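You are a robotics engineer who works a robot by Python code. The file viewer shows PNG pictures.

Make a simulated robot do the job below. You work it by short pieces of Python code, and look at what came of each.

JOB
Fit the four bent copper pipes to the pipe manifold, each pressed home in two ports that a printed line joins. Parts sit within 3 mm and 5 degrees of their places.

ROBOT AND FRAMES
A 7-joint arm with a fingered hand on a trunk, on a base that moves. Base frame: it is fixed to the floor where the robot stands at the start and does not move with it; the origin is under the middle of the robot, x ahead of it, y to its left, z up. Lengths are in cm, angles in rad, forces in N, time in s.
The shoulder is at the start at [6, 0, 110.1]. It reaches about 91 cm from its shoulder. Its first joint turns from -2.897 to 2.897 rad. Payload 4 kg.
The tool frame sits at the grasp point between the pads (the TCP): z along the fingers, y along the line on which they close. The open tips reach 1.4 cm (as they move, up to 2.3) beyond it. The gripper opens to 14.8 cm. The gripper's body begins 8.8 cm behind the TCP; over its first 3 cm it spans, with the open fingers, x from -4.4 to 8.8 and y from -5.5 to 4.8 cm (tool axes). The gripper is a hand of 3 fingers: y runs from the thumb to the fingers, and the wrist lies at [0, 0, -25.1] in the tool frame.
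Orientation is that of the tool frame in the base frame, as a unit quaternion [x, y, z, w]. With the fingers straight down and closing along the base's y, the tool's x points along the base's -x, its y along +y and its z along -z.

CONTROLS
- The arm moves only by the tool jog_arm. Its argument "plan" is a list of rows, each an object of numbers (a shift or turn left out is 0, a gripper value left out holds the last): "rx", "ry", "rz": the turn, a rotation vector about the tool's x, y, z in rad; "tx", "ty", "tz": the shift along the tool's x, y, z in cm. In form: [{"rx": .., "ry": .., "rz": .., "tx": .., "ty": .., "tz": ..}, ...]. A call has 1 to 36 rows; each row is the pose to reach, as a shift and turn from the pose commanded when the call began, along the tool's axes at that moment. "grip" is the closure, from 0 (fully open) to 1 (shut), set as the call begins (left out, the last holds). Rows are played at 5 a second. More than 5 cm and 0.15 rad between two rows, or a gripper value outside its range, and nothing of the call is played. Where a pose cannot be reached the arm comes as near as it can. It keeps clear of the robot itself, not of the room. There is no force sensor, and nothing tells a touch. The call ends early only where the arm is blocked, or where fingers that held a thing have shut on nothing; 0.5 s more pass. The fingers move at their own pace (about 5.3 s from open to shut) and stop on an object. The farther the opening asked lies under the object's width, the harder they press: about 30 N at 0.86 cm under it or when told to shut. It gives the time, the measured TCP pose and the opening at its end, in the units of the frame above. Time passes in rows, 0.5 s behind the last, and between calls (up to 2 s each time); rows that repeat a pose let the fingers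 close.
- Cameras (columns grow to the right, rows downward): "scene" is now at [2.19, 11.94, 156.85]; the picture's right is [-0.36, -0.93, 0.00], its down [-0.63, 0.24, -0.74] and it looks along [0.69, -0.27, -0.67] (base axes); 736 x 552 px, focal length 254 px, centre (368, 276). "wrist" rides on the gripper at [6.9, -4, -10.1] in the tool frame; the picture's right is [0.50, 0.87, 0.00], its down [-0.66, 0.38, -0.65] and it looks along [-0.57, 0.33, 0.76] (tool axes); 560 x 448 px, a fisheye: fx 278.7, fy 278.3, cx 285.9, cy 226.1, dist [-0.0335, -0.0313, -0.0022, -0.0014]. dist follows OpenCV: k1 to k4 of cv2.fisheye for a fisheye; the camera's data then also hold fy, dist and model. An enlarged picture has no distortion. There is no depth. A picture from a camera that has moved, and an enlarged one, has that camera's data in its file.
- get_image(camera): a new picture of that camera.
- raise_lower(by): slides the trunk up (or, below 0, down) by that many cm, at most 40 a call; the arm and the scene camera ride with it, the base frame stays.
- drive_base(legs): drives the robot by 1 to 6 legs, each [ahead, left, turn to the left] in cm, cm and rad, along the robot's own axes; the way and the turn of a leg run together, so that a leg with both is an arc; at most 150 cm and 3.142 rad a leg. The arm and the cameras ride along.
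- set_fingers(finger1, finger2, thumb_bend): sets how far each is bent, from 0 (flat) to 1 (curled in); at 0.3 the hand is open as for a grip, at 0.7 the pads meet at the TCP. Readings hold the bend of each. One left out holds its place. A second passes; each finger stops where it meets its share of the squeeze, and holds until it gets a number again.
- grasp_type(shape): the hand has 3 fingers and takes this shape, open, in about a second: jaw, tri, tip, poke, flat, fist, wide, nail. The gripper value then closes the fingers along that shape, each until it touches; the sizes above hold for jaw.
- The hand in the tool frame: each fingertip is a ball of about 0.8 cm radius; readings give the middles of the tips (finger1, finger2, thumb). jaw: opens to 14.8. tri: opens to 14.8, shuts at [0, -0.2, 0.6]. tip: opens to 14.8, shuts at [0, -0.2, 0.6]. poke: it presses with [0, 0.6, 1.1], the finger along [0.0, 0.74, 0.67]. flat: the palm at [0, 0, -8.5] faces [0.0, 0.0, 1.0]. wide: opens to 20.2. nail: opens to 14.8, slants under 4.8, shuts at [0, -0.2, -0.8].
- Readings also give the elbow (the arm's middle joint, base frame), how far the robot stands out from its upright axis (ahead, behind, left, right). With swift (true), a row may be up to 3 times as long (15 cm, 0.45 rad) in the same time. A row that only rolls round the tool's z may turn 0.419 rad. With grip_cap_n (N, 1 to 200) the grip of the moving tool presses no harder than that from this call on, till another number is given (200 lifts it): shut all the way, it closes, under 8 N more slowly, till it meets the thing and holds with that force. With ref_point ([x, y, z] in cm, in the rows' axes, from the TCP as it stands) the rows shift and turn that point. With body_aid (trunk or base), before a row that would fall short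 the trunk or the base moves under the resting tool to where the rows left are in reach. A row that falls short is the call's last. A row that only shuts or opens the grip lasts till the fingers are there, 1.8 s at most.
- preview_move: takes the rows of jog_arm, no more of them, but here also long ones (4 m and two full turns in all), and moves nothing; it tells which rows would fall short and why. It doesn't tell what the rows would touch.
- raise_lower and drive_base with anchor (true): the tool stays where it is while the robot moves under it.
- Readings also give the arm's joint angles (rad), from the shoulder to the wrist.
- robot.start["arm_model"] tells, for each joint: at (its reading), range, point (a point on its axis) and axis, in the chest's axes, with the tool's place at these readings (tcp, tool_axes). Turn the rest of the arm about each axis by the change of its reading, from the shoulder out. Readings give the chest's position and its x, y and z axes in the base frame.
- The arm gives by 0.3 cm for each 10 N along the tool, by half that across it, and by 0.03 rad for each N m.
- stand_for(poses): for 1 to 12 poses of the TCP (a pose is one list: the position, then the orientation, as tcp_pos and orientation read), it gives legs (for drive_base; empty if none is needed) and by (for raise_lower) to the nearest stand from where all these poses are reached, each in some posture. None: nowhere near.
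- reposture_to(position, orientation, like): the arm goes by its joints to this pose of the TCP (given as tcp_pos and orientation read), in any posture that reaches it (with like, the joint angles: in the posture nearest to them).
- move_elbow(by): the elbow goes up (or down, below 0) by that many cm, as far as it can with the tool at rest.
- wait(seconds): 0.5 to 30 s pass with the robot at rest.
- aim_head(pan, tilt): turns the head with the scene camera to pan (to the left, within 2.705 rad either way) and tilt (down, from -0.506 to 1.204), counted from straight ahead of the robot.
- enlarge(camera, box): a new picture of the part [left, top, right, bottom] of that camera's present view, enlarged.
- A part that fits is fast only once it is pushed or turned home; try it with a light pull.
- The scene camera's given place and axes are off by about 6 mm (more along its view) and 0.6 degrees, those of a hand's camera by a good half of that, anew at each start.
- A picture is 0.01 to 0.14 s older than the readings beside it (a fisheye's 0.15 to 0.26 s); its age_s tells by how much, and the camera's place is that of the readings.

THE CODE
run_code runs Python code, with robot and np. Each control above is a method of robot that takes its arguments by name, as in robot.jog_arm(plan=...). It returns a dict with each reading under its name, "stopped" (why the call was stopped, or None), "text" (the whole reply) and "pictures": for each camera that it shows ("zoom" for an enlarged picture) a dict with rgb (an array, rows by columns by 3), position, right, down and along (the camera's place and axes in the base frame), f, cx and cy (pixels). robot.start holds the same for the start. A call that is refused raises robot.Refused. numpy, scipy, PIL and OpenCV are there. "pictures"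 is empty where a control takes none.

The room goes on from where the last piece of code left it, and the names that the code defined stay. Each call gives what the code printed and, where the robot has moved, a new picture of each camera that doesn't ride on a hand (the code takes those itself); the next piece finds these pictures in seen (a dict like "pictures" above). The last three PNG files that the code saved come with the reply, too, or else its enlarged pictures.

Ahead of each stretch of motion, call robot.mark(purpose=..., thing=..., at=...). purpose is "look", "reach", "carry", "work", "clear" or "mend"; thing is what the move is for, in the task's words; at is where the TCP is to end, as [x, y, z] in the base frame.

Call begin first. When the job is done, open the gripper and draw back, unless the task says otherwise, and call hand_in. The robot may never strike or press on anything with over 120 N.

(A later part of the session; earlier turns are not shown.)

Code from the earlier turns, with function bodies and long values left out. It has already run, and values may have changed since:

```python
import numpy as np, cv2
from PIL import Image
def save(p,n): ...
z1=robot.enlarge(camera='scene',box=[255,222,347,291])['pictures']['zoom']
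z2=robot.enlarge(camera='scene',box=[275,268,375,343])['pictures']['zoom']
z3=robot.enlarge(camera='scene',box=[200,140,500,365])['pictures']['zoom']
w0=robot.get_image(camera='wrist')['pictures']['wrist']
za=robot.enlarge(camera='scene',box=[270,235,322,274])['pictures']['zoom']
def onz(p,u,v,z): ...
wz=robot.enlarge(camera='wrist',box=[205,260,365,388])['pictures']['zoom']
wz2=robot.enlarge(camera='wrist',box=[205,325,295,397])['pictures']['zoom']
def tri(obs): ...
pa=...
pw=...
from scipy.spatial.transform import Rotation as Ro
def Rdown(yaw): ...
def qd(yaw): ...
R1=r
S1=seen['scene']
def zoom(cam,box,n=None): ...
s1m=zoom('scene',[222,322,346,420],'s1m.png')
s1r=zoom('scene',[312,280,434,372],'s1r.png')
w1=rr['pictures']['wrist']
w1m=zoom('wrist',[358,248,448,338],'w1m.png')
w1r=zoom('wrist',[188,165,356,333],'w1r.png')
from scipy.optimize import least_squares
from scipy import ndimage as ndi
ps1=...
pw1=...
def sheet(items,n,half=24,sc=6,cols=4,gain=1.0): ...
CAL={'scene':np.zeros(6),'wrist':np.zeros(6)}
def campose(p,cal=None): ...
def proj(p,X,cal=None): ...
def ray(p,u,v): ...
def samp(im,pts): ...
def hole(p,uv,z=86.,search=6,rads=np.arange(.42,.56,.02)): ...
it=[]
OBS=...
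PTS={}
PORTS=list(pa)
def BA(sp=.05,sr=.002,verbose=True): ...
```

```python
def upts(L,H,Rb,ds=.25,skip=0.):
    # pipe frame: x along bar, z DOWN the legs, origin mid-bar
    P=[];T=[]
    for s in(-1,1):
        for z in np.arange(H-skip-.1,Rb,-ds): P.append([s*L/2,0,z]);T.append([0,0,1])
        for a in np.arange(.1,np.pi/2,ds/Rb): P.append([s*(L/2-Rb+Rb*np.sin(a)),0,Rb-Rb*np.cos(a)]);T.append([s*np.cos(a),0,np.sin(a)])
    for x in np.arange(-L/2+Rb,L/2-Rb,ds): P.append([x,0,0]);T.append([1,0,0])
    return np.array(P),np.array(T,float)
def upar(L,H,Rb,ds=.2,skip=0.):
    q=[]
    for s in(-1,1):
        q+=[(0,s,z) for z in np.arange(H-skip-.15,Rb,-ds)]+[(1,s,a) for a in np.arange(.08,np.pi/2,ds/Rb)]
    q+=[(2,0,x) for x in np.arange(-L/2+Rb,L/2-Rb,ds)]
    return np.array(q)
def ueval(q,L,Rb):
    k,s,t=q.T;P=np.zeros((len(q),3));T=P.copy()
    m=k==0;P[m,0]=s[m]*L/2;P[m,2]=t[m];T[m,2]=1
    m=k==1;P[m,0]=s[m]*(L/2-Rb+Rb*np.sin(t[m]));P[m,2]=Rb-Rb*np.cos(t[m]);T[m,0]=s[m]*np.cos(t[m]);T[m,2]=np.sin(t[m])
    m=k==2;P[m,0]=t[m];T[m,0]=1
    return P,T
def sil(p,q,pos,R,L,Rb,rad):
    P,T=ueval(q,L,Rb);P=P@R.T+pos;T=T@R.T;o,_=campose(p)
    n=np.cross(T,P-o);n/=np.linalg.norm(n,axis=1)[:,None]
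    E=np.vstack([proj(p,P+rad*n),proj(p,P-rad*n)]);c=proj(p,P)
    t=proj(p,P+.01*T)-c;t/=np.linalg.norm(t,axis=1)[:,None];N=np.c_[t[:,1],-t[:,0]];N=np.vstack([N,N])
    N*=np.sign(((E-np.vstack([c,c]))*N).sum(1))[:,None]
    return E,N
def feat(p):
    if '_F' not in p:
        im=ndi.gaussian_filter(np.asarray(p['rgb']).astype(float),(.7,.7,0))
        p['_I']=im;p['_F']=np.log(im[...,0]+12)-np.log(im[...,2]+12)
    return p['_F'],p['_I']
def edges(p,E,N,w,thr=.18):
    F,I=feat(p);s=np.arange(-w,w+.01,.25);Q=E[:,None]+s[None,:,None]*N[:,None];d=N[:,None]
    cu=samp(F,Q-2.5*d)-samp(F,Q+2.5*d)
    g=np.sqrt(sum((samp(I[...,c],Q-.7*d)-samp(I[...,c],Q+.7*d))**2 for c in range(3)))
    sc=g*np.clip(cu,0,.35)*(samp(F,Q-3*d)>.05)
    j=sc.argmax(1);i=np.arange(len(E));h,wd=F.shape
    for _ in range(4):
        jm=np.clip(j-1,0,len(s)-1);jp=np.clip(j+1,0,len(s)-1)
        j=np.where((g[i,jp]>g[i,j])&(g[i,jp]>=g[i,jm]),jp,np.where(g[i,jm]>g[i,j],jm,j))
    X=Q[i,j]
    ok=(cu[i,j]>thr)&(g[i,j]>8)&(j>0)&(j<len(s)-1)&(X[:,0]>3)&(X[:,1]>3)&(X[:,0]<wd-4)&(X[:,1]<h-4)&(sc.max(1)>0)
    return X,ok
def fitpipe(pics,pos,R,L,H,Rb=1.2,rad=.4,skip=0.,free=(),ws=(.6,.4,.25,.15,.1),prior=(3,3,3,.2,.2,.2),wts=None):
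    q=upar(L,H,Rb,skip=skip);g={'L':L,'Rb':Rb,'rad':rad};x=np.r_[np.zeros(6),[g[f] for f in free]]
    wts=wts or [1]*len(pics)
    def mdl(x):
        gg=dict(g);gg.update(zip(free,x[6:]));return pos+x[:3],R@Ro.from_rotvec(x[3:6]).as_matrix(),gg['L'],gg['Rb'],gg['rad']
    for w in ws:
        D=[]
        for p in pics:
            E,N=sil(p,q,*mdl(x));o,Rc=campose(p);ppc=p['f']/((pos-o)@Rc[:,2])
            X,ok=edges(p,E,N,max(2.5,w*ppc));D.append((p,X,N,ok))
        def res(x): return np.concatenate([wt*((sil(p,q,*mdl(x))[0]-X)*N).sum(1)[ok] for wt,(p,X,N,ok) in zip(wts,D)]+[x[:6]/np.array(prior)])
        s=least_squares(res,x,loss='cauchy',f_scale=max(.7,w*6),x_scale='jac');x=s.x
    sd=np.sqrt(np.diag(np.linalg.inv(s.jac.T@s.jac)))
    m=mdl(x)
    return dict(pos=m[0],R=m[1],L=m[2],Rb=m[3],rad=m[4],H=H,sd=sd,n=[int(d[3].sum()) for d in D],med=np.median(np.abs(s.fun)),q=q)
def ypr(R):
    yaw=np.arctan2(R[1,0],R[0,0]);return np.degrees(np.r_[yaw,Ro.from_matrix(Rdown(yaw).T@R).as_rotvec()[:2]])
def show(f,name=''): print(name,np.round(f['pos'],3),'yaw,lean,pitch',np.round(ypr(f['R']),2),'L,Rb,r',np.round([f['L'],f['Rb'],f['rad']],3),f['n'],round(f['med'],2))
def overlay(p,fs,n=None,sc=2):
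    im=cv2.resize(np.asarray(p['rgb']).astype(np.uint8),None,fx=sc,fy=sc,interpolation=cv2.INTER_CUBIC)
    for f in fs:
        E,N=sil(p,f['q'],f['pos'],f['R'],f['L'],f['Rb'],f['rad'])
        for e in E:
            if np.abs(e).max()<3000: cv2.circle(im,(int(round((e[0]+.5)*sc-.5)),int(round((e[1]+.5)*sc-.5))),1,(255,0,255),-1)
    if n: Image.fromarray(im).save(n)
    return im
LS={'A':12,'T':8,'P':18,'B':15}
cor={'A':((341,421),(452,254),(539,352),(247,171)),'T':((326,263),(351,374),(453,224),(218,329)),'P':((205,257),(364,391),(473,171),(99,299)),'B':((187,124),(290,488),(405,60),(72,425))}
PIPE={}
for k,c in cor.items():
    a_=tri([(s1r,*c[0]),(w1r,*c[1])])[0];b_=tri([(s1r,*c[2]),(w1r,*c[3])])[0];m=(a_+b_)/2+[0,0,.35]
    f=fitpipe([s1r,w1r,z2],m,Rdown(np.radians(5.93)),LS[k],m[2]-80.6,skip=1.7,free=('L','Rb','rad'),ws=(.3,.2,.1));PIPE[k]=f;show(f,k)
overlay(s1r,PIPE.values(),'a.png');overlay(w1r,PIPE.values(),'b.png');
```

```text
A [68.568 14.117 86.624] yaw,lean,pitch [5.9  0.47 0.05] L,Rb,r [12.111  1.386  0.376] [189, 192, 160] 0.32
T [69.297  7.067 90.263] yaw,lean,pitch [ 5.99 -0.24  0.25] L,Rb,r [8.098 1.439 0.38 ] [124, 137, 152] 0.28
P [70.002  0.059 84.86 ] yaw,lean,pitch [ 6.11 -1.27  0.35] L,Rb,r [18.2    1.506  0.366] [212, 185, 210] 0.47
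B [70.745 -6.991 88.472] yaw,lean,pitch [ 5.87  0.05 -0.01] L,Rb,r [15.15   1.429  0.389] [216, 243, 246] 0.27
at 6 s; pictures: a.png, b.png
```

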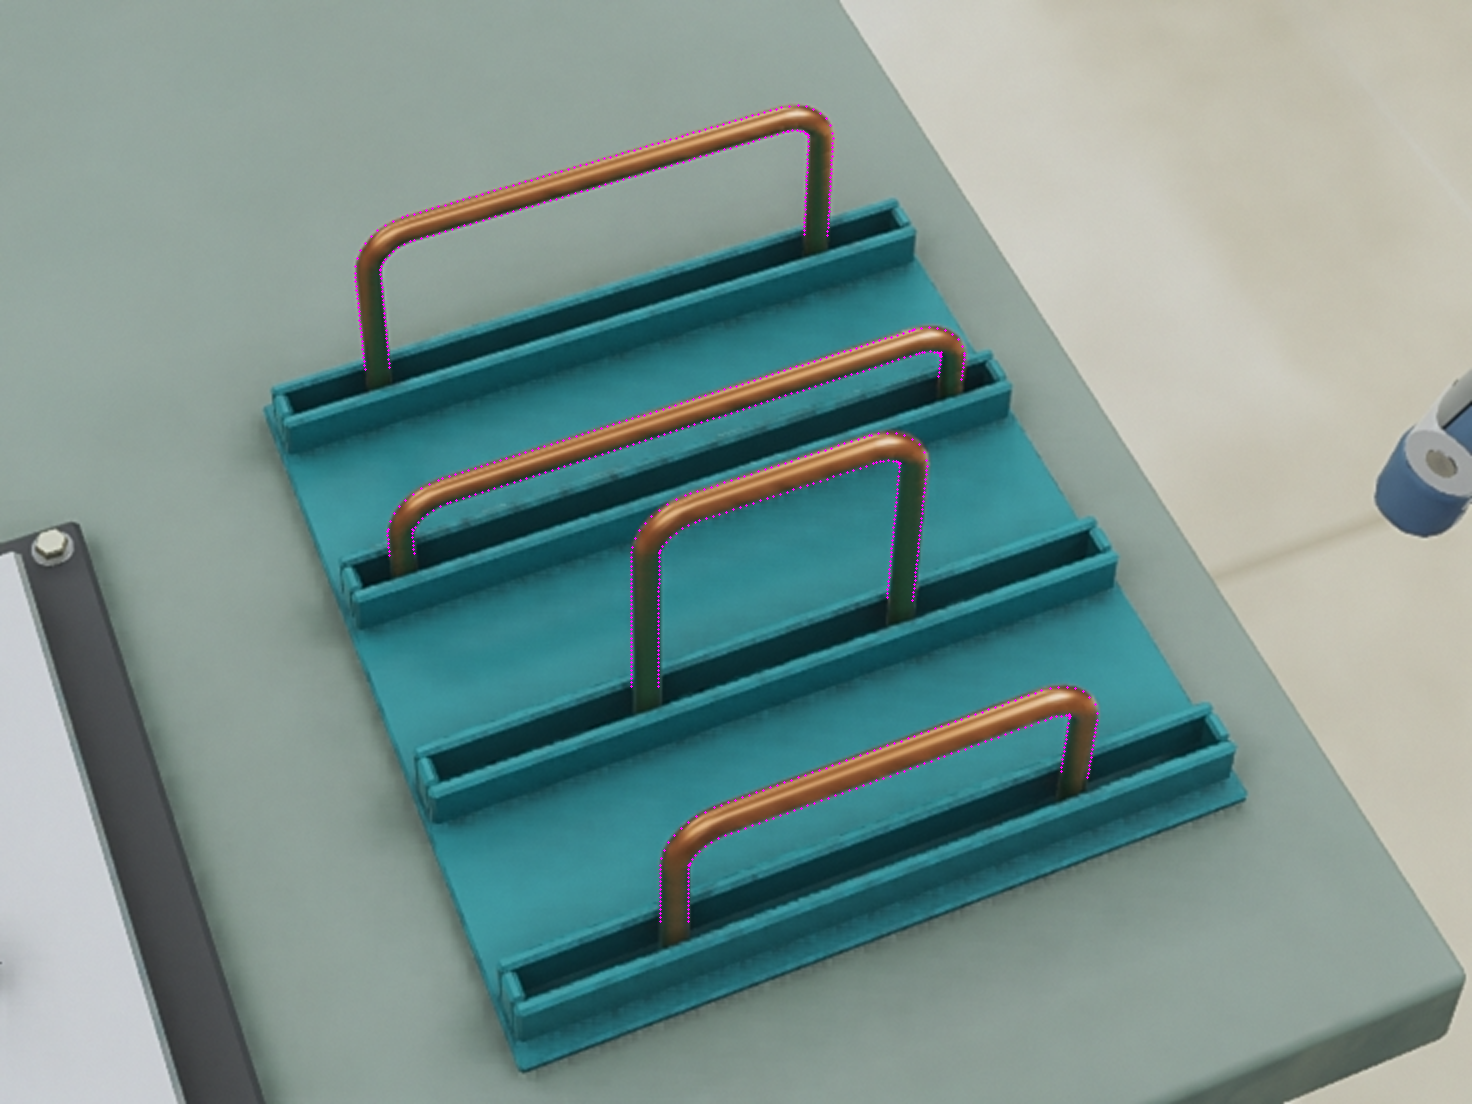

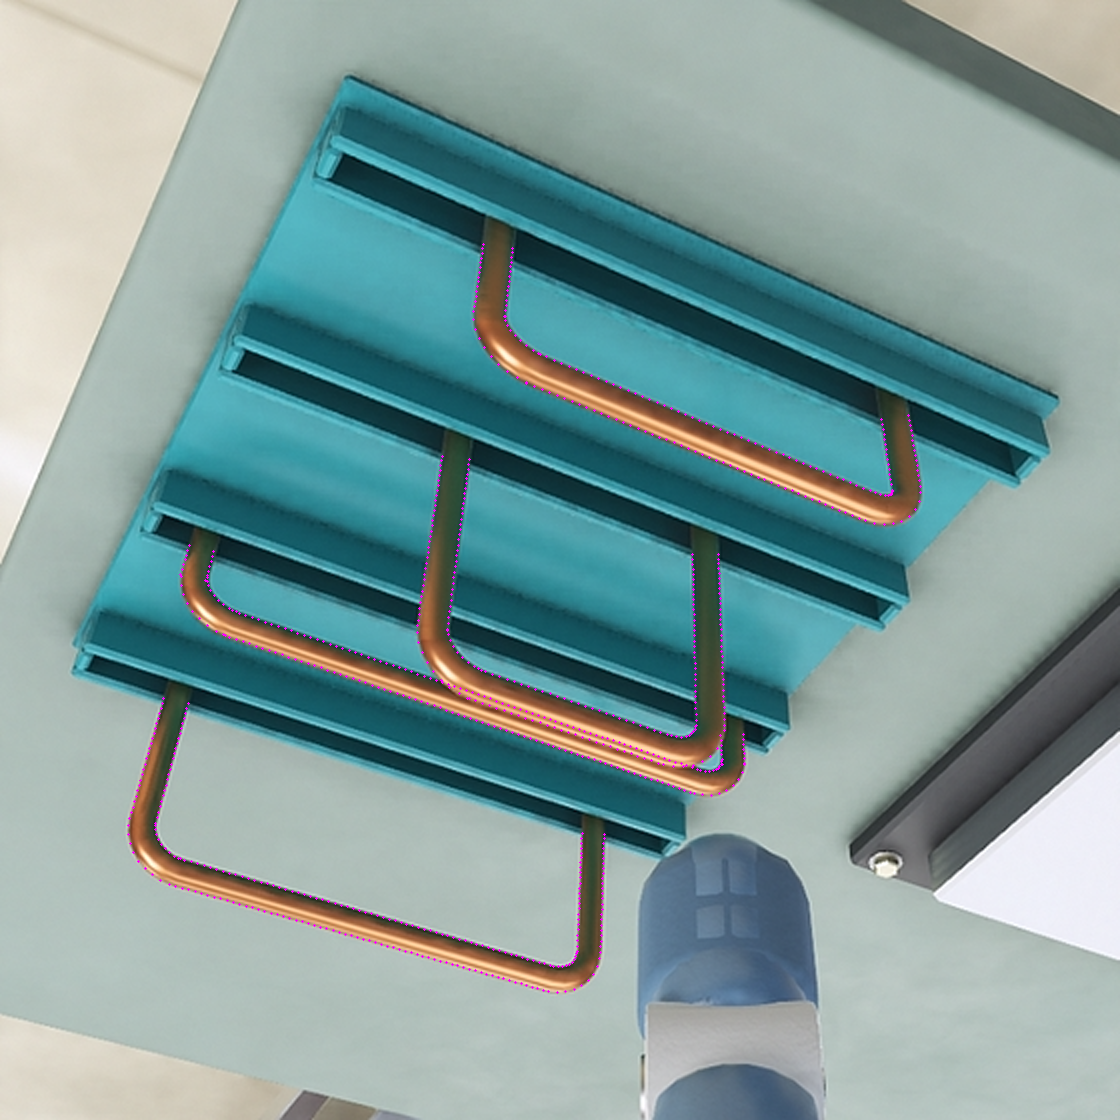

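```python
LAST=R1
def meas(r=None):
    r=r or LAST;return np.array(r['tcp_pos'],float),Ro.from_quat(r['orientation']).as_matrix()
RC=np.diag([-1,1,-1.])@np.c_[w0['right'],w0['down'],w0['along']];print(RC)
CMD=[np.array([56.62,29.95,107.53]),Rdown(np.radians(95.04))]
def rows_of(poses):
    p0,R0=CMD;out=[]
    for p,R in poses:
        t=R0.T@(np.array(p)-p0);rv=Ro.from_matrix(R0.T@R).as_rotvec()
        out.append(dict(tx=float(t[0]),ty=float(t[1]),tz=float(t[2]),rx=float(rv[0]),ry=float(rv[1]),rz=float(rv[2])))
    return out
def ease(n): 
    t=np.arange(1,n+1)/n;return t*t*(3-2*t)
def line(p,R,n,start=None):
    p0,R0=start or CMD;rv=Ro.from_matrix(R0.T@R).as_rotvec()
    return [(p0+(np.array(p)-p0)*s,R0@Ro.from_rotvec(rv*s).as_matrix()) for s in ease(n)]
LOG=[]
def go(poses,**kw):
    global LAST
    r=robot.jog_arm(plan=rows_of(poses),**kw);LAST=r
    CMD[0],CMD[1]=np.array(poses[-1][0],float),poses[-1][1]
    LOG.append((CMD[0].copy(),CMD[1].copy(),{k:v for k,v in r.items() if k!='pictures'}))
    print(r['text']);p,R=meas(r)
    print('stopped:',r['stopped'],'| meas-cmd',np.round(p-CMD[0],2),np.round(Ro.from_matrix(CMD[1].T@R).as_rotvec(),4))
    return r
YAW=np.radians(5.93);RP=Rdown(YAW)
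pre=PIPE['P']['pos']+RP@[0,.4,0];pre[2]=94.5
path=line(pre,RP,18)
print(robot.preview_move(plan=rows_of(path+[(pre-[0,0,10],RP),(pre,RP),([102.2,12.1,95],RP),([102.2,12.1,87],RP)]))['text'])
```

```text
[[ 0.5006 -0.6556 -0.5653]
 [ 0.8657  0.3794  0.3265]
 [ 0.0004 -0.6529  0.7575]]
every row is in reach
fingertips at the last pose, as now bent (base frame): [[109.7, 8.7, 86.4], [95.6, 7.3, 86.4], [101.4, 20.2, 86.4]]
at 6 s; pictures: scene
```

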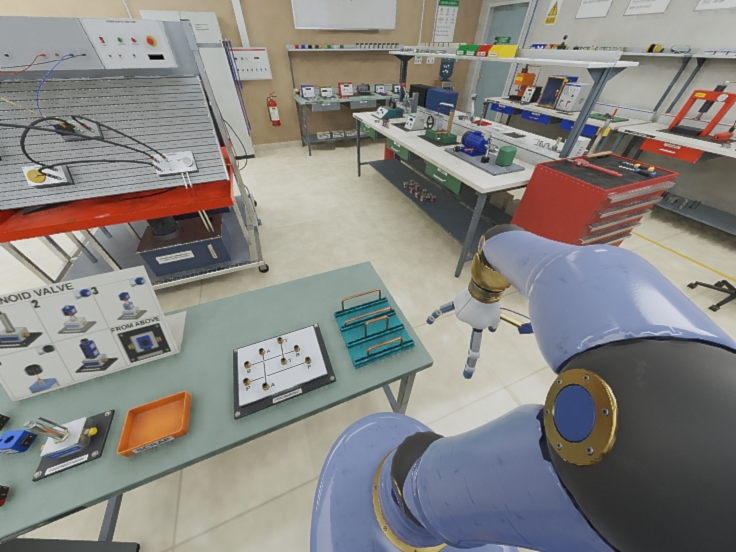

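```python
robot.mark(purpose='reach',thing='longest, lowest bent copper pipe (line P)',at=[float(pre[0]),float(pre[1]),85.3])
r=go(path,grip=.66)
w2=robot.get_image(camera='wrist')['pictures']['wrist'];w2['cam']='wrist';save(w2,'w2.png')
S2=robot.get_image(camera='scene')['pictures']['scene'];S2['cam']='scene'
def zat(full,X,w,n=None,grp=None):
    c=proj(full,X);h=w*.75 if full['cam']=='scene' else w
    Wd,Hd=(736,552) if full['cam']=='scene' else (560,448)
    l=np.clip(c[0]-w/2,0,Wd-w);t=np.clip(c[1]-h/2,0,Hd-h)
    p=zoom(full['cam'],[l,t,l+w,t+h],n);p['grp']=grp or full.get('grp');return p
s2h=zat(S2,pre-[0,0,2],124,'a.png')
```

```text
time_s: 10.0
tcp_pos: [70.09, -0.33, 94.43]
orientation: [0.999, 0.053, -0.001, -0.001]
finger_gap: 4.94
shape: jaw
bend: [0.56, 0.56, 0.57]
fingertips: [[2.88, 1.57, 0.59], [-2.86, 1.59, 0.64], [-0.04, -3.28, 0.62]]
joint angles: [-0.218, 0.707, -0.607, 1.564, 0.449, 1.012, -0.536]
elbow: [81.14, 26.98, 134.0]
joints allow a turn about the tool's z of: [4.014, -3.491]
trunk travel left (down, up): [-53.6, 5.4]
robot x, y, heading: [75.09, 56.52, -1.481]
stands out: [61.6, 30.7, 31.6, 27.2]
chest position: [75.03, 56.49, 110.22]
chest axes: [[0.0881, -0.9961, -0.0002], [0.9961, 0.0881, -0.0002], [0.0002, -0.0002, 1.0]]
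head pan, tilt: [-0.367, 0.737]
stopped: None | meas-cmd [ 0.05  0.01 -0.07] [ 0.0021 -0.0019 -0.0025]
at 10 s; pictures: scene, w2.png, a.png
```

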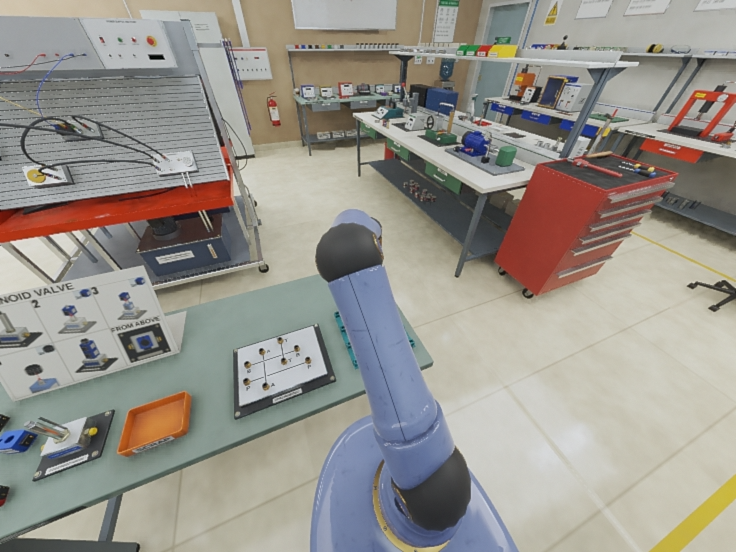

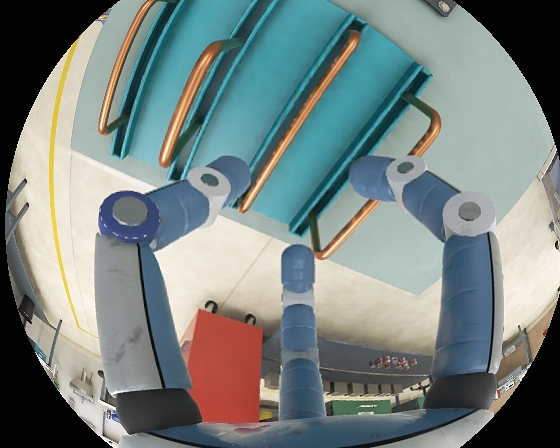

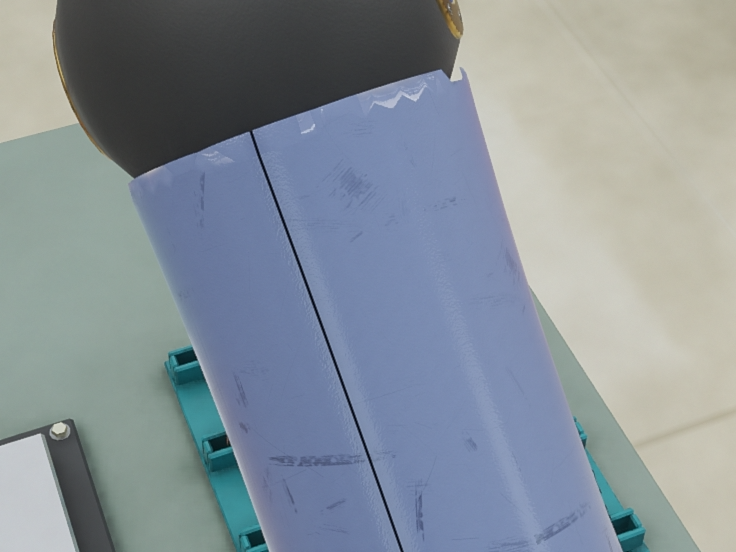

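```python
TC=np.array([6.92,-4.0,-10.13]);u_,s_,vt_=np.linalg.svd(RC);RC=u_@vt_
def toolpose(p):
    campose(p);R=p['_R']@RC.T;return np.array(p['position'])-R@TC,R
w2['grp']='w2';tp,tR=toolpose(w2);print(tp,ypr(tR))
def intool_plane(p,uv,n,d):
    tp,tR=toolpose(p);o,dd=ray(p,*uv);o=tR.T@(o-tp);dd=tR.T@dd;n=np.array(n,float)
    return o+dd*(d-o@n)/(dd@n)
for n,uv,d in(('knuckle',(128,209),.9),('knuckle outer',(98,220),.3),('distal',(209,180),.75),('tipend',(250,172),0),('base',(160,400),0)):
    print(n,np.round(intool_plane(w2,uv,[1,0,0],d),2))
w1['cam']='wrist';w1['grp']='w1'
for n,uv,d in(('knuckle',(102,210),.9),('distal',(118,144),.75)):
    print('open',n,np.round(intool_plane(w1,uv,[1,0,0],d),2))
print([np.round(proj(w2,tp+tR@np.array(t)),1) for t in r['fingertips']])
w2a=zoom('wrist',[200,10,450,260],'a.png');w2a['grp']='w2'
w2b=zoom('wrist',[80,0,300,220],'b.png');w2b['grp']='w2'
fs=[]
for k,pp in(('P',w2a),('B',w2a),('T',w2b),('A',w2b)):
    f=fitpipe([pp],PIPE[k]['pos']+[0,0,.3],RP,LS[k],PIPE[k]['H'],Rb=1.4,rad=.39,skip=1.7,ws=(.7,.5,.3,.2,.1));show(f,k);fs.append(f)
overlay(w2a,fs[:2],'a.png');overlay(w2b,fs[2:],'b.png');
```

```text
[70.06927053 -0.20883463 94.3916627 ] [ 6.04734224 -0.04368357 -0.23617217]
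knuckle [ 0.9  -6.17 -4.34]
knuckle outer [ 0.3  -7.03 -4.71]
distal [ 0.75 -4.22 -1.13]
tipend [ 0.  -2.5  2.1]
base [ 0.   -3.76 -8.91]
open knuckle [ 0.9  -6.87 -4.8 ]
open distal [ 0.75 -8.25 -1.29]
[array([356.7, 179.6]), array([292.4, 256.5]), array([230.6, 181.6])]
P [68.997 -1.348 79.095] yaw,lean,pitch [  2.51  -0.31 -14.32] L,Rb,r [18.    1.4   0.39] [179] 0.28
B [71.199 -6.935 88.55 ] yaw,lean,pitch [ 5.8   0.85 -0.06] L,Rb,r [15.    1.4   0.39] [138] 0.18
T [68.535  7.69  87.072] yaw,lean,pitch [ 2.12  8.54 15.17] L,Rb,r [8.   1.4  0.39] [139] 0.3
A [69.109 13.974 86.844] yaw,lean,pitch [ 5.26 -1.7   0.76] L,Rb,r [12.    1.4   0.39] [135] 0.21
at 10 s; pictures: a.png, b.png
```

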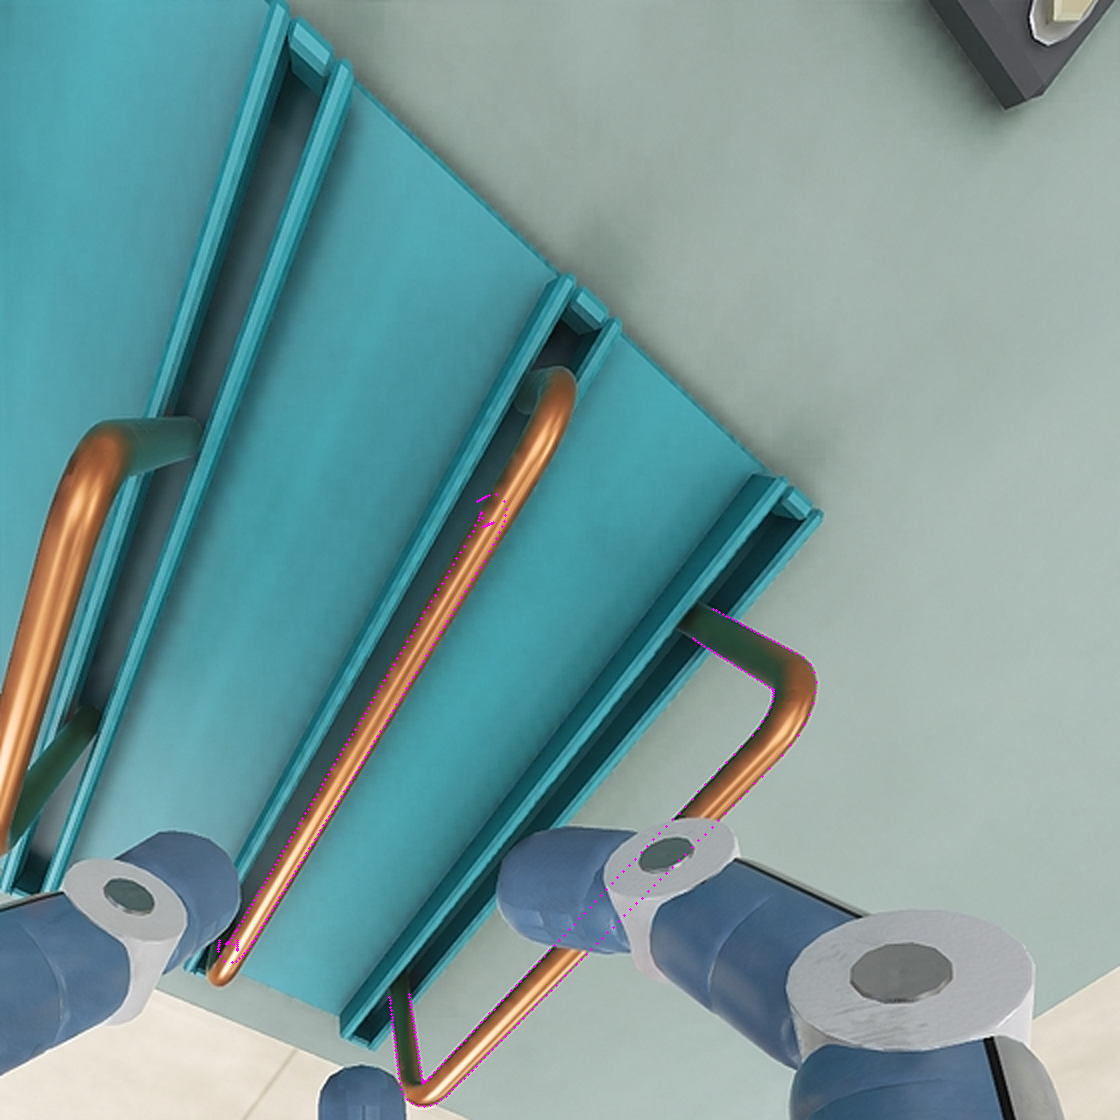

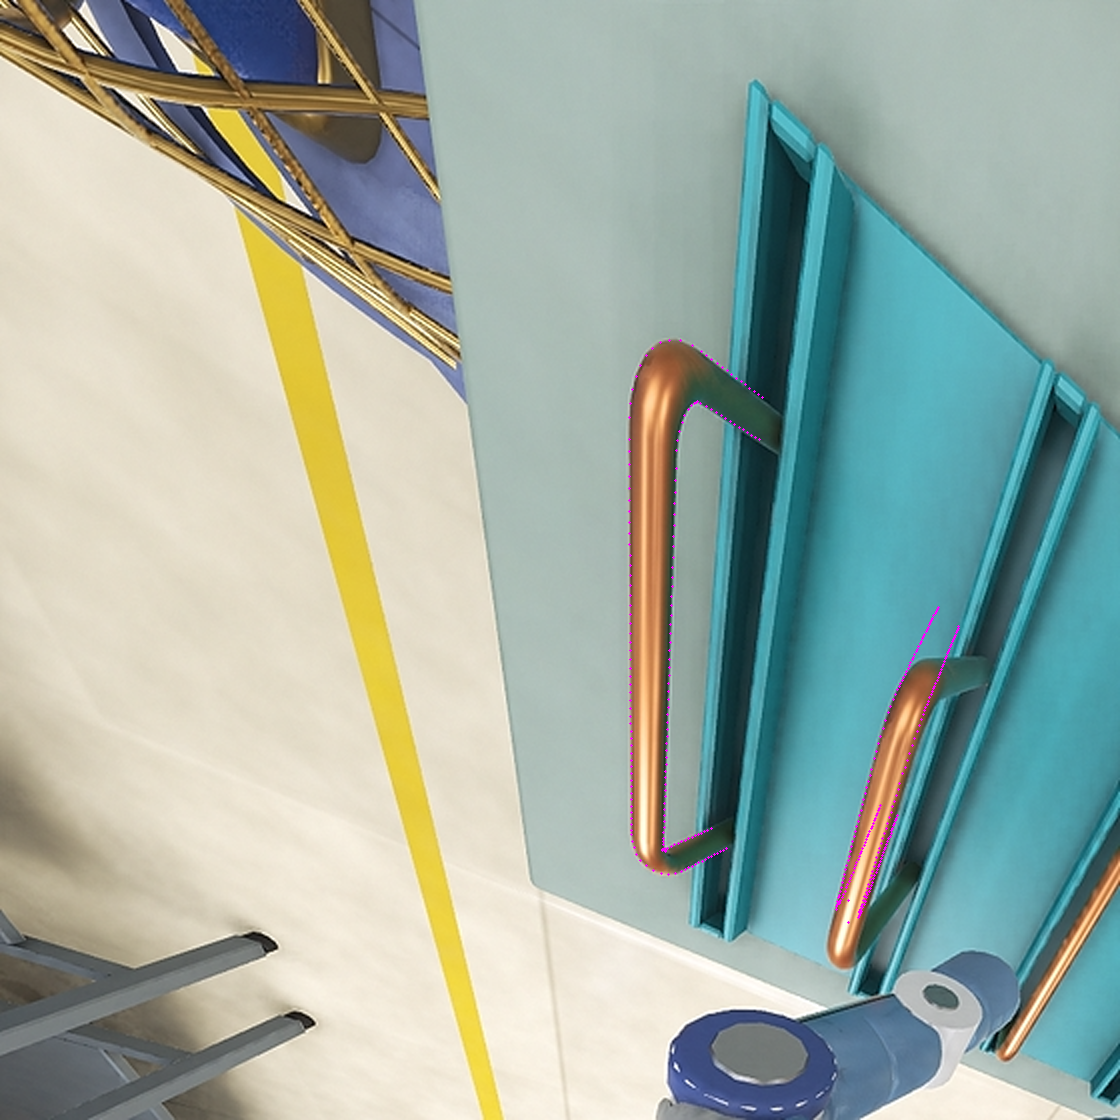

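```python
w2t=zoom('wrist',[140,20,300,180]);w2t['grp']='w2'
w2f=zoom('wrist',[170,90,430,350],'c.png');w2f['grp']='w2'
EOBS=[]
def addedges(p,k,f,sig=1.0):
    E,N=sil(p,f['q'],f['pos'],f['R'],f['L'],f['Rb'],f['rad']);X,ok=edges(p,E,N,2.5)
    EOBS.append((p,k,f['q'],X,N,ok,sig))
fs=[]
for k,pp in(('P',w2a),('B',w2a),('T',w2t),('A',w2b)):
    f=fitpipe([pp],PIPE[k]['pos']+[.5,-.05,.15],RP,LS[k],PIPE[k]['H'],Rb=1.4,rad=.39,skip=1.7,ws=(.2,.15,.1),prior=(.1,.1,.1,.002,.002,.002));show(f,k);fs.append(f);addedges(pp,k,f,1.5)
    for p in (s1r,w1r,z2): addedges(p,k,PIPE[k],2.5)
overlay(w2a,fs[:2],'a.png');overlay(w2t,fs[2:3],'b.png');
Image.open('c.png').resize((1120,1120),Image.BICUBIC).save('c.png')
```

```text
P [70.459  0.124 84.895] yaw,lean,pitch [ 5.95 -0.01 -0.01] L,Rb,r [18.    1.4   0.39] [129] 0.34
B [71.191 -6.9   88.596] yaw,lean,pitch [5.83 0.03 0.01] L,Rb,r [15.    1.4   0.39] [140] 0.23
T [69.812  7.035 90.386] yaw,lean,pitch [ 5.69 -0.02  0.02] L,Rb,r [8.   1.4  0.39] [101] 0.3
A [69.107 13.991 86.809] yaw,lean,pitch [ 5.7  -0.01 -0.01] L,Rb,r [12.    1.4   0.39] [135] 0.24
at 10 s; pictures: a.png, b.png, c.png
```

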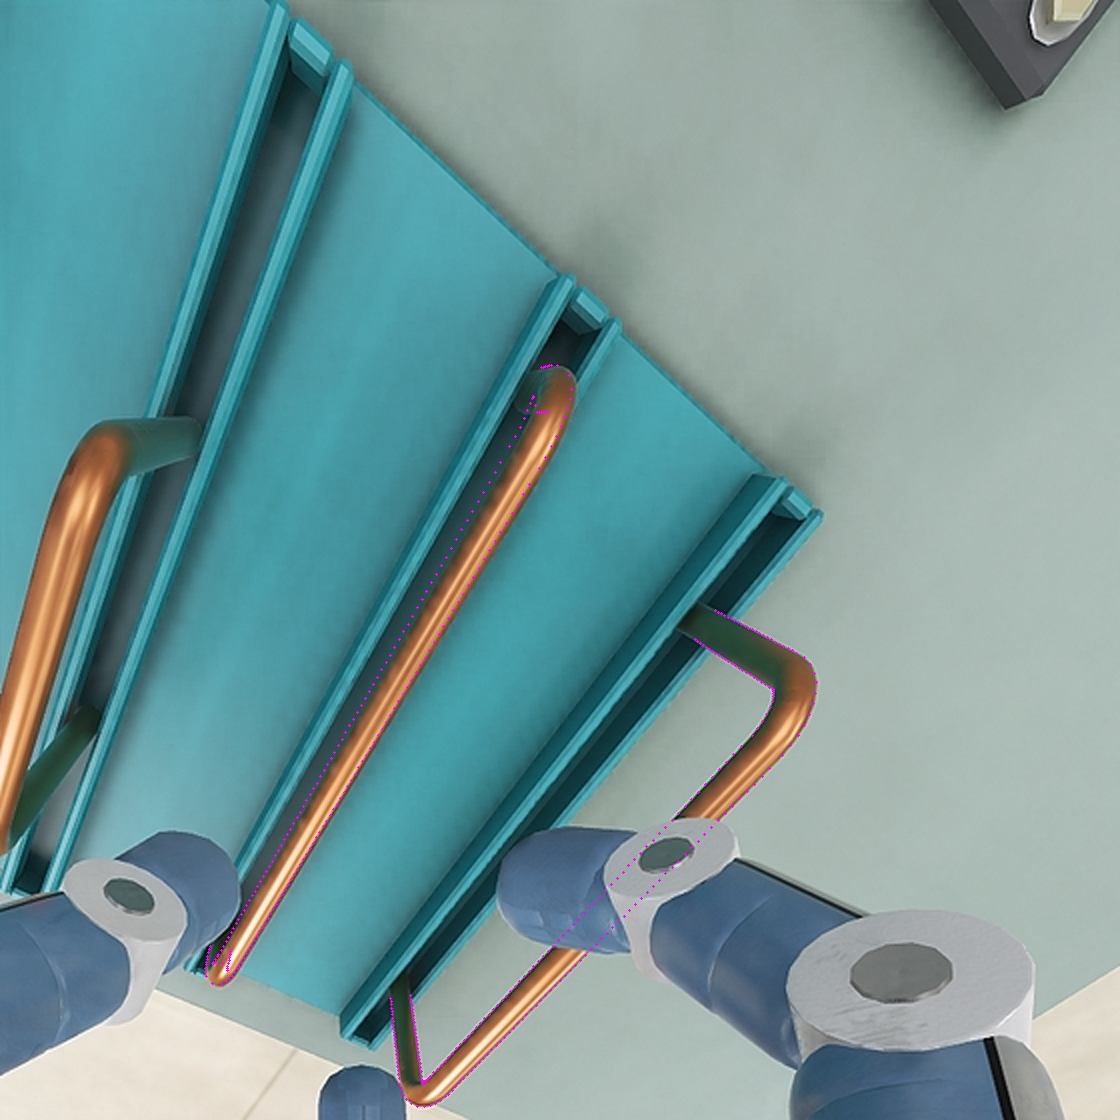

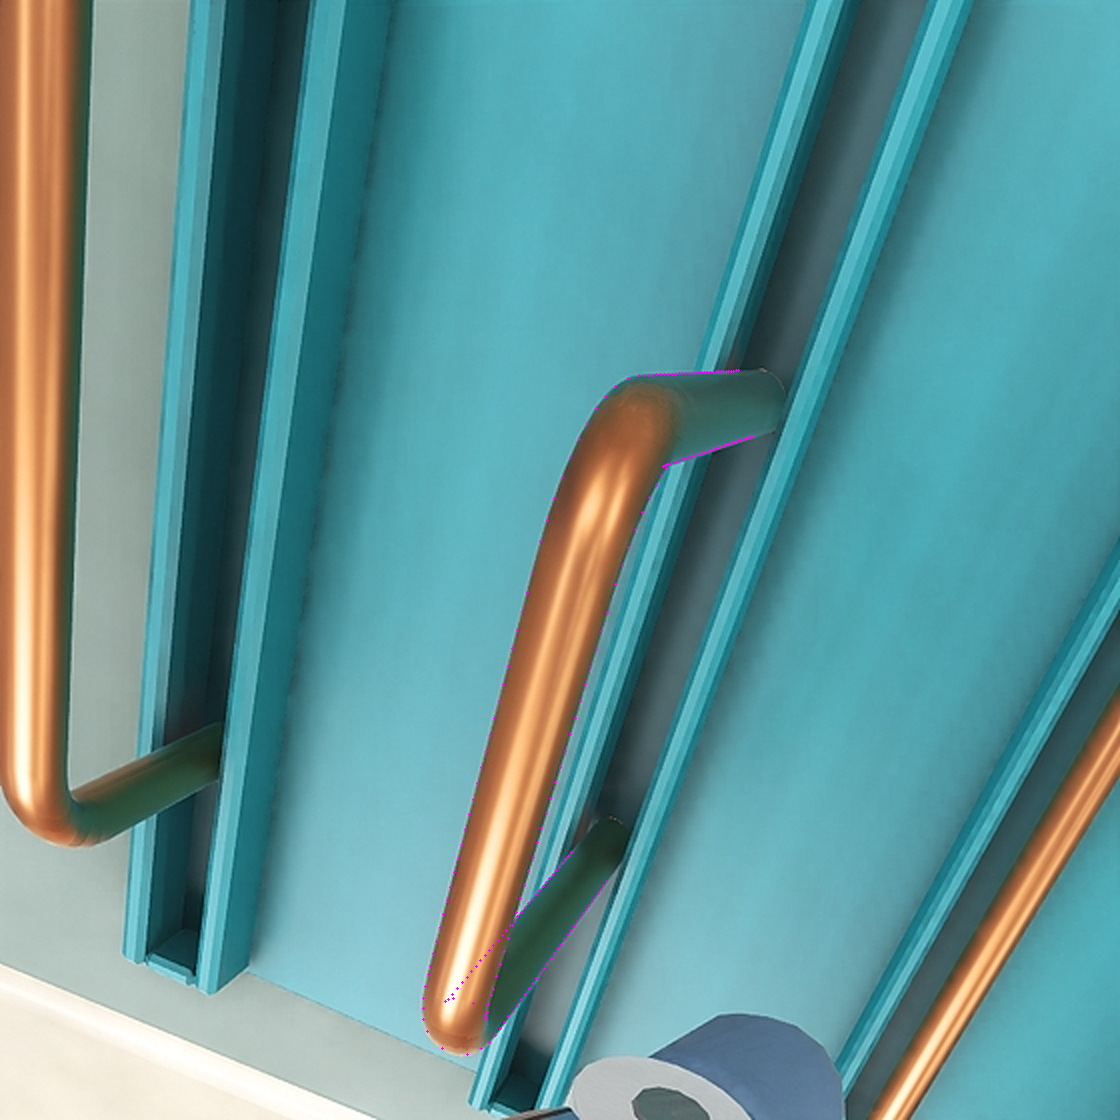

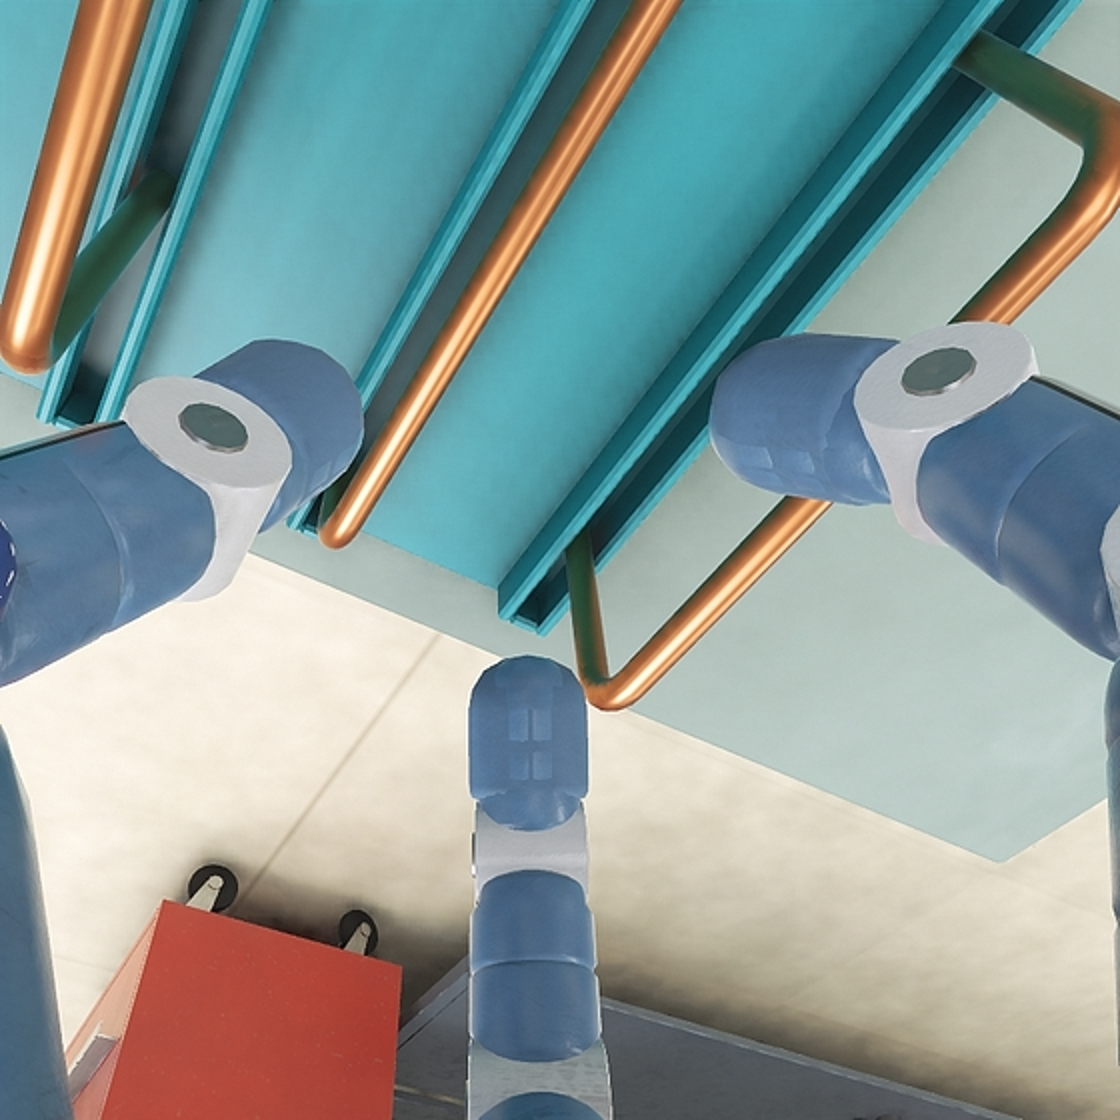

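```python
EOBS=[e for e in EOBS if not(e[1]=='P')]
TOBS=[(w2f,np.array(t),np.array(uv)/2-.25,3.) for t,uv in zip(r['fingertips'],((790,412),(528,714),(283,418)))]
PAIR={'P':('Pf','Pn'),'A':('Al','Ar'),'B':('Bf','Bn'),'T':('Tl','Tr')}
PP={k:np.r_[PIPE[k]['pos'],YAW,0] for k in PIPE}
def pR(v): return Rdown(v[3])@Ro.from_rotvec([v[4],0,0]).as_matrix()
def BA(sp=.06,sr=.002,verbose=True,sL=.01):
    keys=sorted({o[1] for o in OBS});grps=sorted({o[0]['grp'] for o in OBS+EOBS});pk=sorted({e[1] for e in EOBS})
    def unpack(x):
        cal={'scene':x[:6],'wrist':x[6:12]};i=12
        for g in grps: cal[g]=x[i:i+6];i+=6
        P={k:x[i+3*j:i+3*j+3] for j,k in enumerate(keys)};i+=3*len(keys)
        return cal,P,{k:x[i+5*j:i+5*j+5] for j,k in enumerate(pk)}
    def res(x):
        cal,P,W=unpack(x)
        r=[(proj(p,P[k],cal)-c)/s for p,k,c,s in OBS]
        r+=[((sil_c(p,q,W[k][:3],pR(W[k]),LS[k],1.4,.39,cal)-X)*N).sum(1)[ok]/s for p,k,q,X,N,ok,s in EOBS]
        for p,t,uv,s in TOBS:
            tp,tR=toolpose(p);r.append((proj(p,tp+tR@t,{'wrist':cal['wrist']})-uv)/s)
        r+=[cal['scene']/np.array([.5,.5,.8,.008,.008,.008]),cal['wrist']/np.array([.35,.35,.5,.006,.006,.006])]
        r+=[cal[g]/np.array([sp]*3+[sr]*3) for g in grps]
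        zs=np.array([P[k][2] for k in PORTS]);r.append((zs-zs.mean())/.003)
        r.append(np.array([np.linalg.norm(P[a]-P[b])-LS[k] for k,(a,b) in PAIR.items()])/sL)
        r.append(np.array([W[k][4] for k in pk])/.01)
        return np.concatenate(r)
    x0=np.concatenate([CAL['scene'],CAL['wrist']]+[CAL.get(g,np.zeros(6)) for g in grps]+[PTS[k] for k in keys]+[PP[k] for k in pk])
    s=least_squares(res,x0,x_scale='jac',loss='soft_l1',f_scale=2.)
    cal,P,W=unpack(s.x);CAL.update(cal);PTS.update(P);PP.update(W)
    sd=np.sqrt(np.diag(np.linalg.inv(s.jac.T@s.jac)));sc,sP,sW=unpack(sd)
    print('rms',np.sqrt(np.mean(s.fun[:2*len(OBS)]**2)))
    for g in (cal if verbose else('scene','wrist')): print(g,np.round(cal[g][:3],3),np.round(cal[g][3:]*1e3,1),'sd',np.round(sc[g][:3],3),np.round(sc[g][3:]*1e3,1))
    if verbose:
        for k in P: print(k,np.round(P[k],3),np.round(sP[k],3))
        for k in W: print(k,np.round(W[k][:3],3),np.round(np.degrees(W[k][3:]),2),np.round(sW[k],3))
    for a,b in PAIR.values():
        d=P[a]-P[b];print(a,np.round((P[a]+P[b])/2,3),round(np.linalg.norm(d),3),round(np.degrees(np.arctan2(d[1],d[0])),2))
def sil_c(p,q,pos,R,L,Rb,rad,cal):
    P,T=ueval(q,L,Rb);P=P@R.T+pos;T=T@R.T;o,_=campose(p,cal)
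    n=np.cross(T,P-o);n/=np.linalg.norm(n,axis=1)[:,None]
    return proj(p,np.vstack([P+rad*n,P-rad*n]),cal)
BA()
```

```text
rms 0.9757059812803075
scene [0.549 0.118 0.851] [-7.3  4.1 -0.4] sd [0.164 0.133 0.122] [1.8 2.3 2.2]
wrist [-0.56  -0.118  1.007] [ 7.8 -3.2  6.2] sd [0.064 0.061 0.116] [1.5 1.9 2.1]
s0 [ 0.004 -0.004  0.012] [-0.7 -0.2 -0.2] sd [0.057 0.057 0.055] [1.5 1.5 1.5]
s1 [ 0.003  0.005 -0.007] [0.3 0.4 0.2] sd [0.057 0.058 0.055] [1.5 1.5 1.5]
w0 [ 0.002 -0.038  0.001] [-0.2 -0.6  1. ] sd [0.057 0.058 0.057] [1.4 1.4 1.5]
w1 [ 0.006 -0.052  0.007] [1.  0.1 1. ] sd [0.053 0.055 0.052] [1.4 1.4 1.4]
w2 [ 0.034  0.034 -0.065] [ 0.5  1.1 -1.4] sd [0.054 0.053 0.057] [1.6 1.6 1.6]
Al [105.535  16.139  84.563] [0.068 0.125 0.13 ]
Ar [106.766   4.201  84.563] [0.059 0.127 0.13 ]
Bf [110.934   7.659  84.563] [0.059 0.136 0.13 ]
Bn [96.015  6.096 84.563] [0.057 0.108 0.13 ]
Pf [110.871  13.175  84.563] [0.063 0.136 0.13 ]
Pn [92.97  11.318 84.564] [0.059 0.102 0.13 ]
Tl [100.188   9.553  84.563] [0.059 0.115 0.13 ]
Tr [101.003   1.595  84.564] [0.056 0.116 0.13 ]
r_fl [79.304 16.407 80.029] [0.09  0.096 0.16 ]
r_nl [57.531 14.079 80.017] [0.076 0.073 0.143]
r_nr [59.942 -9.651 80.254] [0.099 0.084 0.166]
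A [68.564 13.847 86.158] [ 5.88 -0.06] [0.058 0.064 0.124 0.003 0.006]
B [70.715 -7.074 87.948] [5.88 0.07] [0.054 0.064 0.126 0.003 0.005]
T [69.29   6.867 89.764] [ 5.88 -0.4 ] [0.051 0.062 0.124 0.003 0.004]
Pf [101.921  12.246  84.563] 17.997 5.92
Al [106.15   10.17   84.563] 12.001 95.89
Bf [103.474   6.877  84.563] 15.0 5.98
Tl [100.595   5.574  84.563] 8.0 95.85
at 10 s; pictures: none, as the robot has not moved
```

```python
def ballsil(p,t,rad=.8,cal=None,tool=None,n=40):
    tp,tR=tool or toolpose(p);c=tp+tR@np.array(t);cal=cal or {p['cam']:CAL[p['cam']]};o,_=campose(p,cal)
    d=(c-o)/np.linalg.norm(c-o);a=np.cross(d,[0,0,1]);a/=np.linalg.norm(a);b=np.cross(d,a);t=np.linspace(0,2*np.pi,n,endpoint=False)
    return proj(p,c+rad*(np.cos(t)[:,None]*a+np.sin(t)[:,None]*b),cal)
T_open=R1['fingertips'];T2=r['fingertips']
calA=CAL['wrist'].copy()
it=[]
for p,TT in((w1,T_open),(w2,T2)):
    for t in TT:
        e=ballsil(p,t);it.append((p,*e.mean(0),e))
sheet(it,'a.png',half=30,sc=7,cols=3)
S1['cam']='scene';S1['grp']='s1';it=[]
for p,t,tl in((s1r,T_open[1],toolpose(w1)),(z3,T_open[1],toolpose(wz))):
    e=ballsil(p,t,tool=tl);it.append((p,*e.mean(0),e))
sheet(it,'b.png',half=40,sc=6,cols=2)
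TB=TOBS;TOBS=[];BA(verbose=False)
```

```text
rms 0.9824269585403048
scene [ 0.513 -0.269  0.444] [-7.   4.3  0. ] sd [0.191 0.286 0.264] [1.8 2.6 2.5]
wrist [-0.504  0.209  0.526] [ 7.7 -3.4  6.5] sd [0.1   0.247 0.288] [1.5 2.2 2.5]
Pf [101.947  12.258  85.143] 17.998 5.89
Al [106.177  10.178  85.143] 12.002 95.87
Bf [103.499   6.886  85.143] 15.0 5.95
Tl [100.619   5.584  85.143] 8.001 95.83
at 10 s; pictures: a.png, b.png
```

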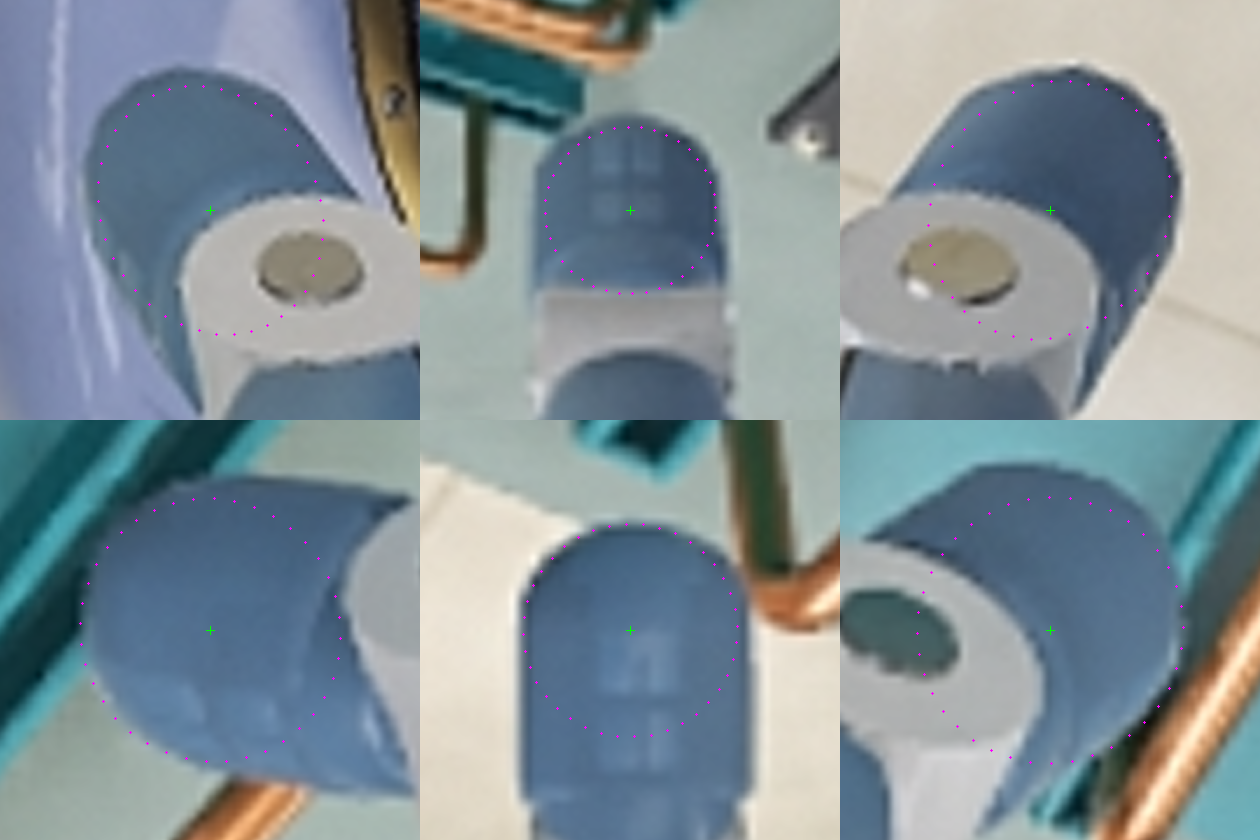

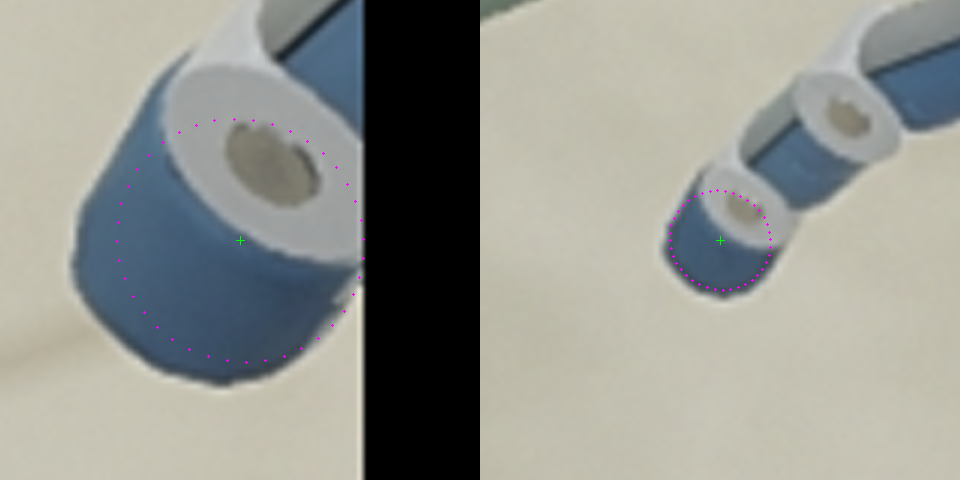

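```python
TOBS=TB;BA(verbose=False)
PP['P']=(PP['T']+PP['B'])/2;PP['P'][2]=PP['A'][2]-1.8;print(PP['P'])
RP=Rdown(np.radians(5.88))
g=PP['P'][:3]+RP@[0,.55,-.72];print(g)
robot.mark(purpose='reach',thing='longest, lowest bent copper pipe (line P)',at=[float(x) for x in g])
r=go(line(g,RP,10),grip=.78)
def wpic(name,n='w.png'):
    p=robot.get_image(camera='wrist')['pictures']['wrist'];p['cam']='wrist';p['grp']=name
    if n: Image.fromarray(np.asarray(p['rgb']).astype(np.uint8)).resize((1120,896),Image.BICUBIC).save(n)
    return p
w3=wpic('w3');w3f=zoom('wrist',[230,125,370,265],'a.png');w3f['grp']='w3'
print(toolpose(w3)[0],ypr(toolpose(w3)[1]))
```

```text
rms 0.9757059355705503
scene [0.549 0.118 0.851] [-7.3  4.1 -0.4] sd [0.164 0.133 0.122] [1.8 2.3 2.2]
wrist [-0.56  -0.118  1.007] [ 7.8 -3.2  6.2] sd [0.064 0.061 0.116] [1.5 1.9 2.1]
Pf [101.921  12.246  84.563] 17.997 5.92
Al [106.15   10.17   84.563] 12.001 95.89
Bf [103.474   6.877  84.563] 15.0 5.98
Tl [100.595   5.574  84.563] 8.0 95.85
[70.00265791 -0.10329342 84.35849531  0.1026232  -0.00293495]
[70.05900283 -0.65039967 85.07849531]
time_s: 12.4
tcp_pos: [70.15, -0.64, 85.06]
orientation: [0.999, 0.054, -0.001, 0.0]
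finger_gap: 3.21
shape: jaw
bend: [0.61, 0.61, 0.61]
fingertips: [[2.13, 1.22, 0.68], [-2.06, 1.14, 0.67], [-0.03, -2.36, 0.59]]
joint angles: [-0.155, 0.862, -0.51, 1.588, 0.522, 0.829, -0.583]
elbow: [80.39, 23.41, 129.56]
joints allow a turn about the tool's z of: [4.014, -3.491]
trunk travel left (down, up): [-53.6, 5.4]
robot x, y, heading: [75.09, 56.52, -1.481]
stands out: [62.2, 30.7, 31.6, 27.2]
chest position: [75.02, 56.5, 110.22]
chest axes: [[0.0881, -0.9961, -0.0001], [0.9961, 0.0881, -0.0001], [0.0001, -0.0001, 1.0]]
head pan, tilt: [-0.367, 0.737]
stopped: None | meas-cmd [ 0.09  0.01 -0.02] [ 0.0001 -0.002  -0.0054]
[70.07567324 -0.69220531 85.06493569] [ 6.19468862 -0.07157655 -0.32923414]
at 12 s; pictures: scene, w.png, a.png
```

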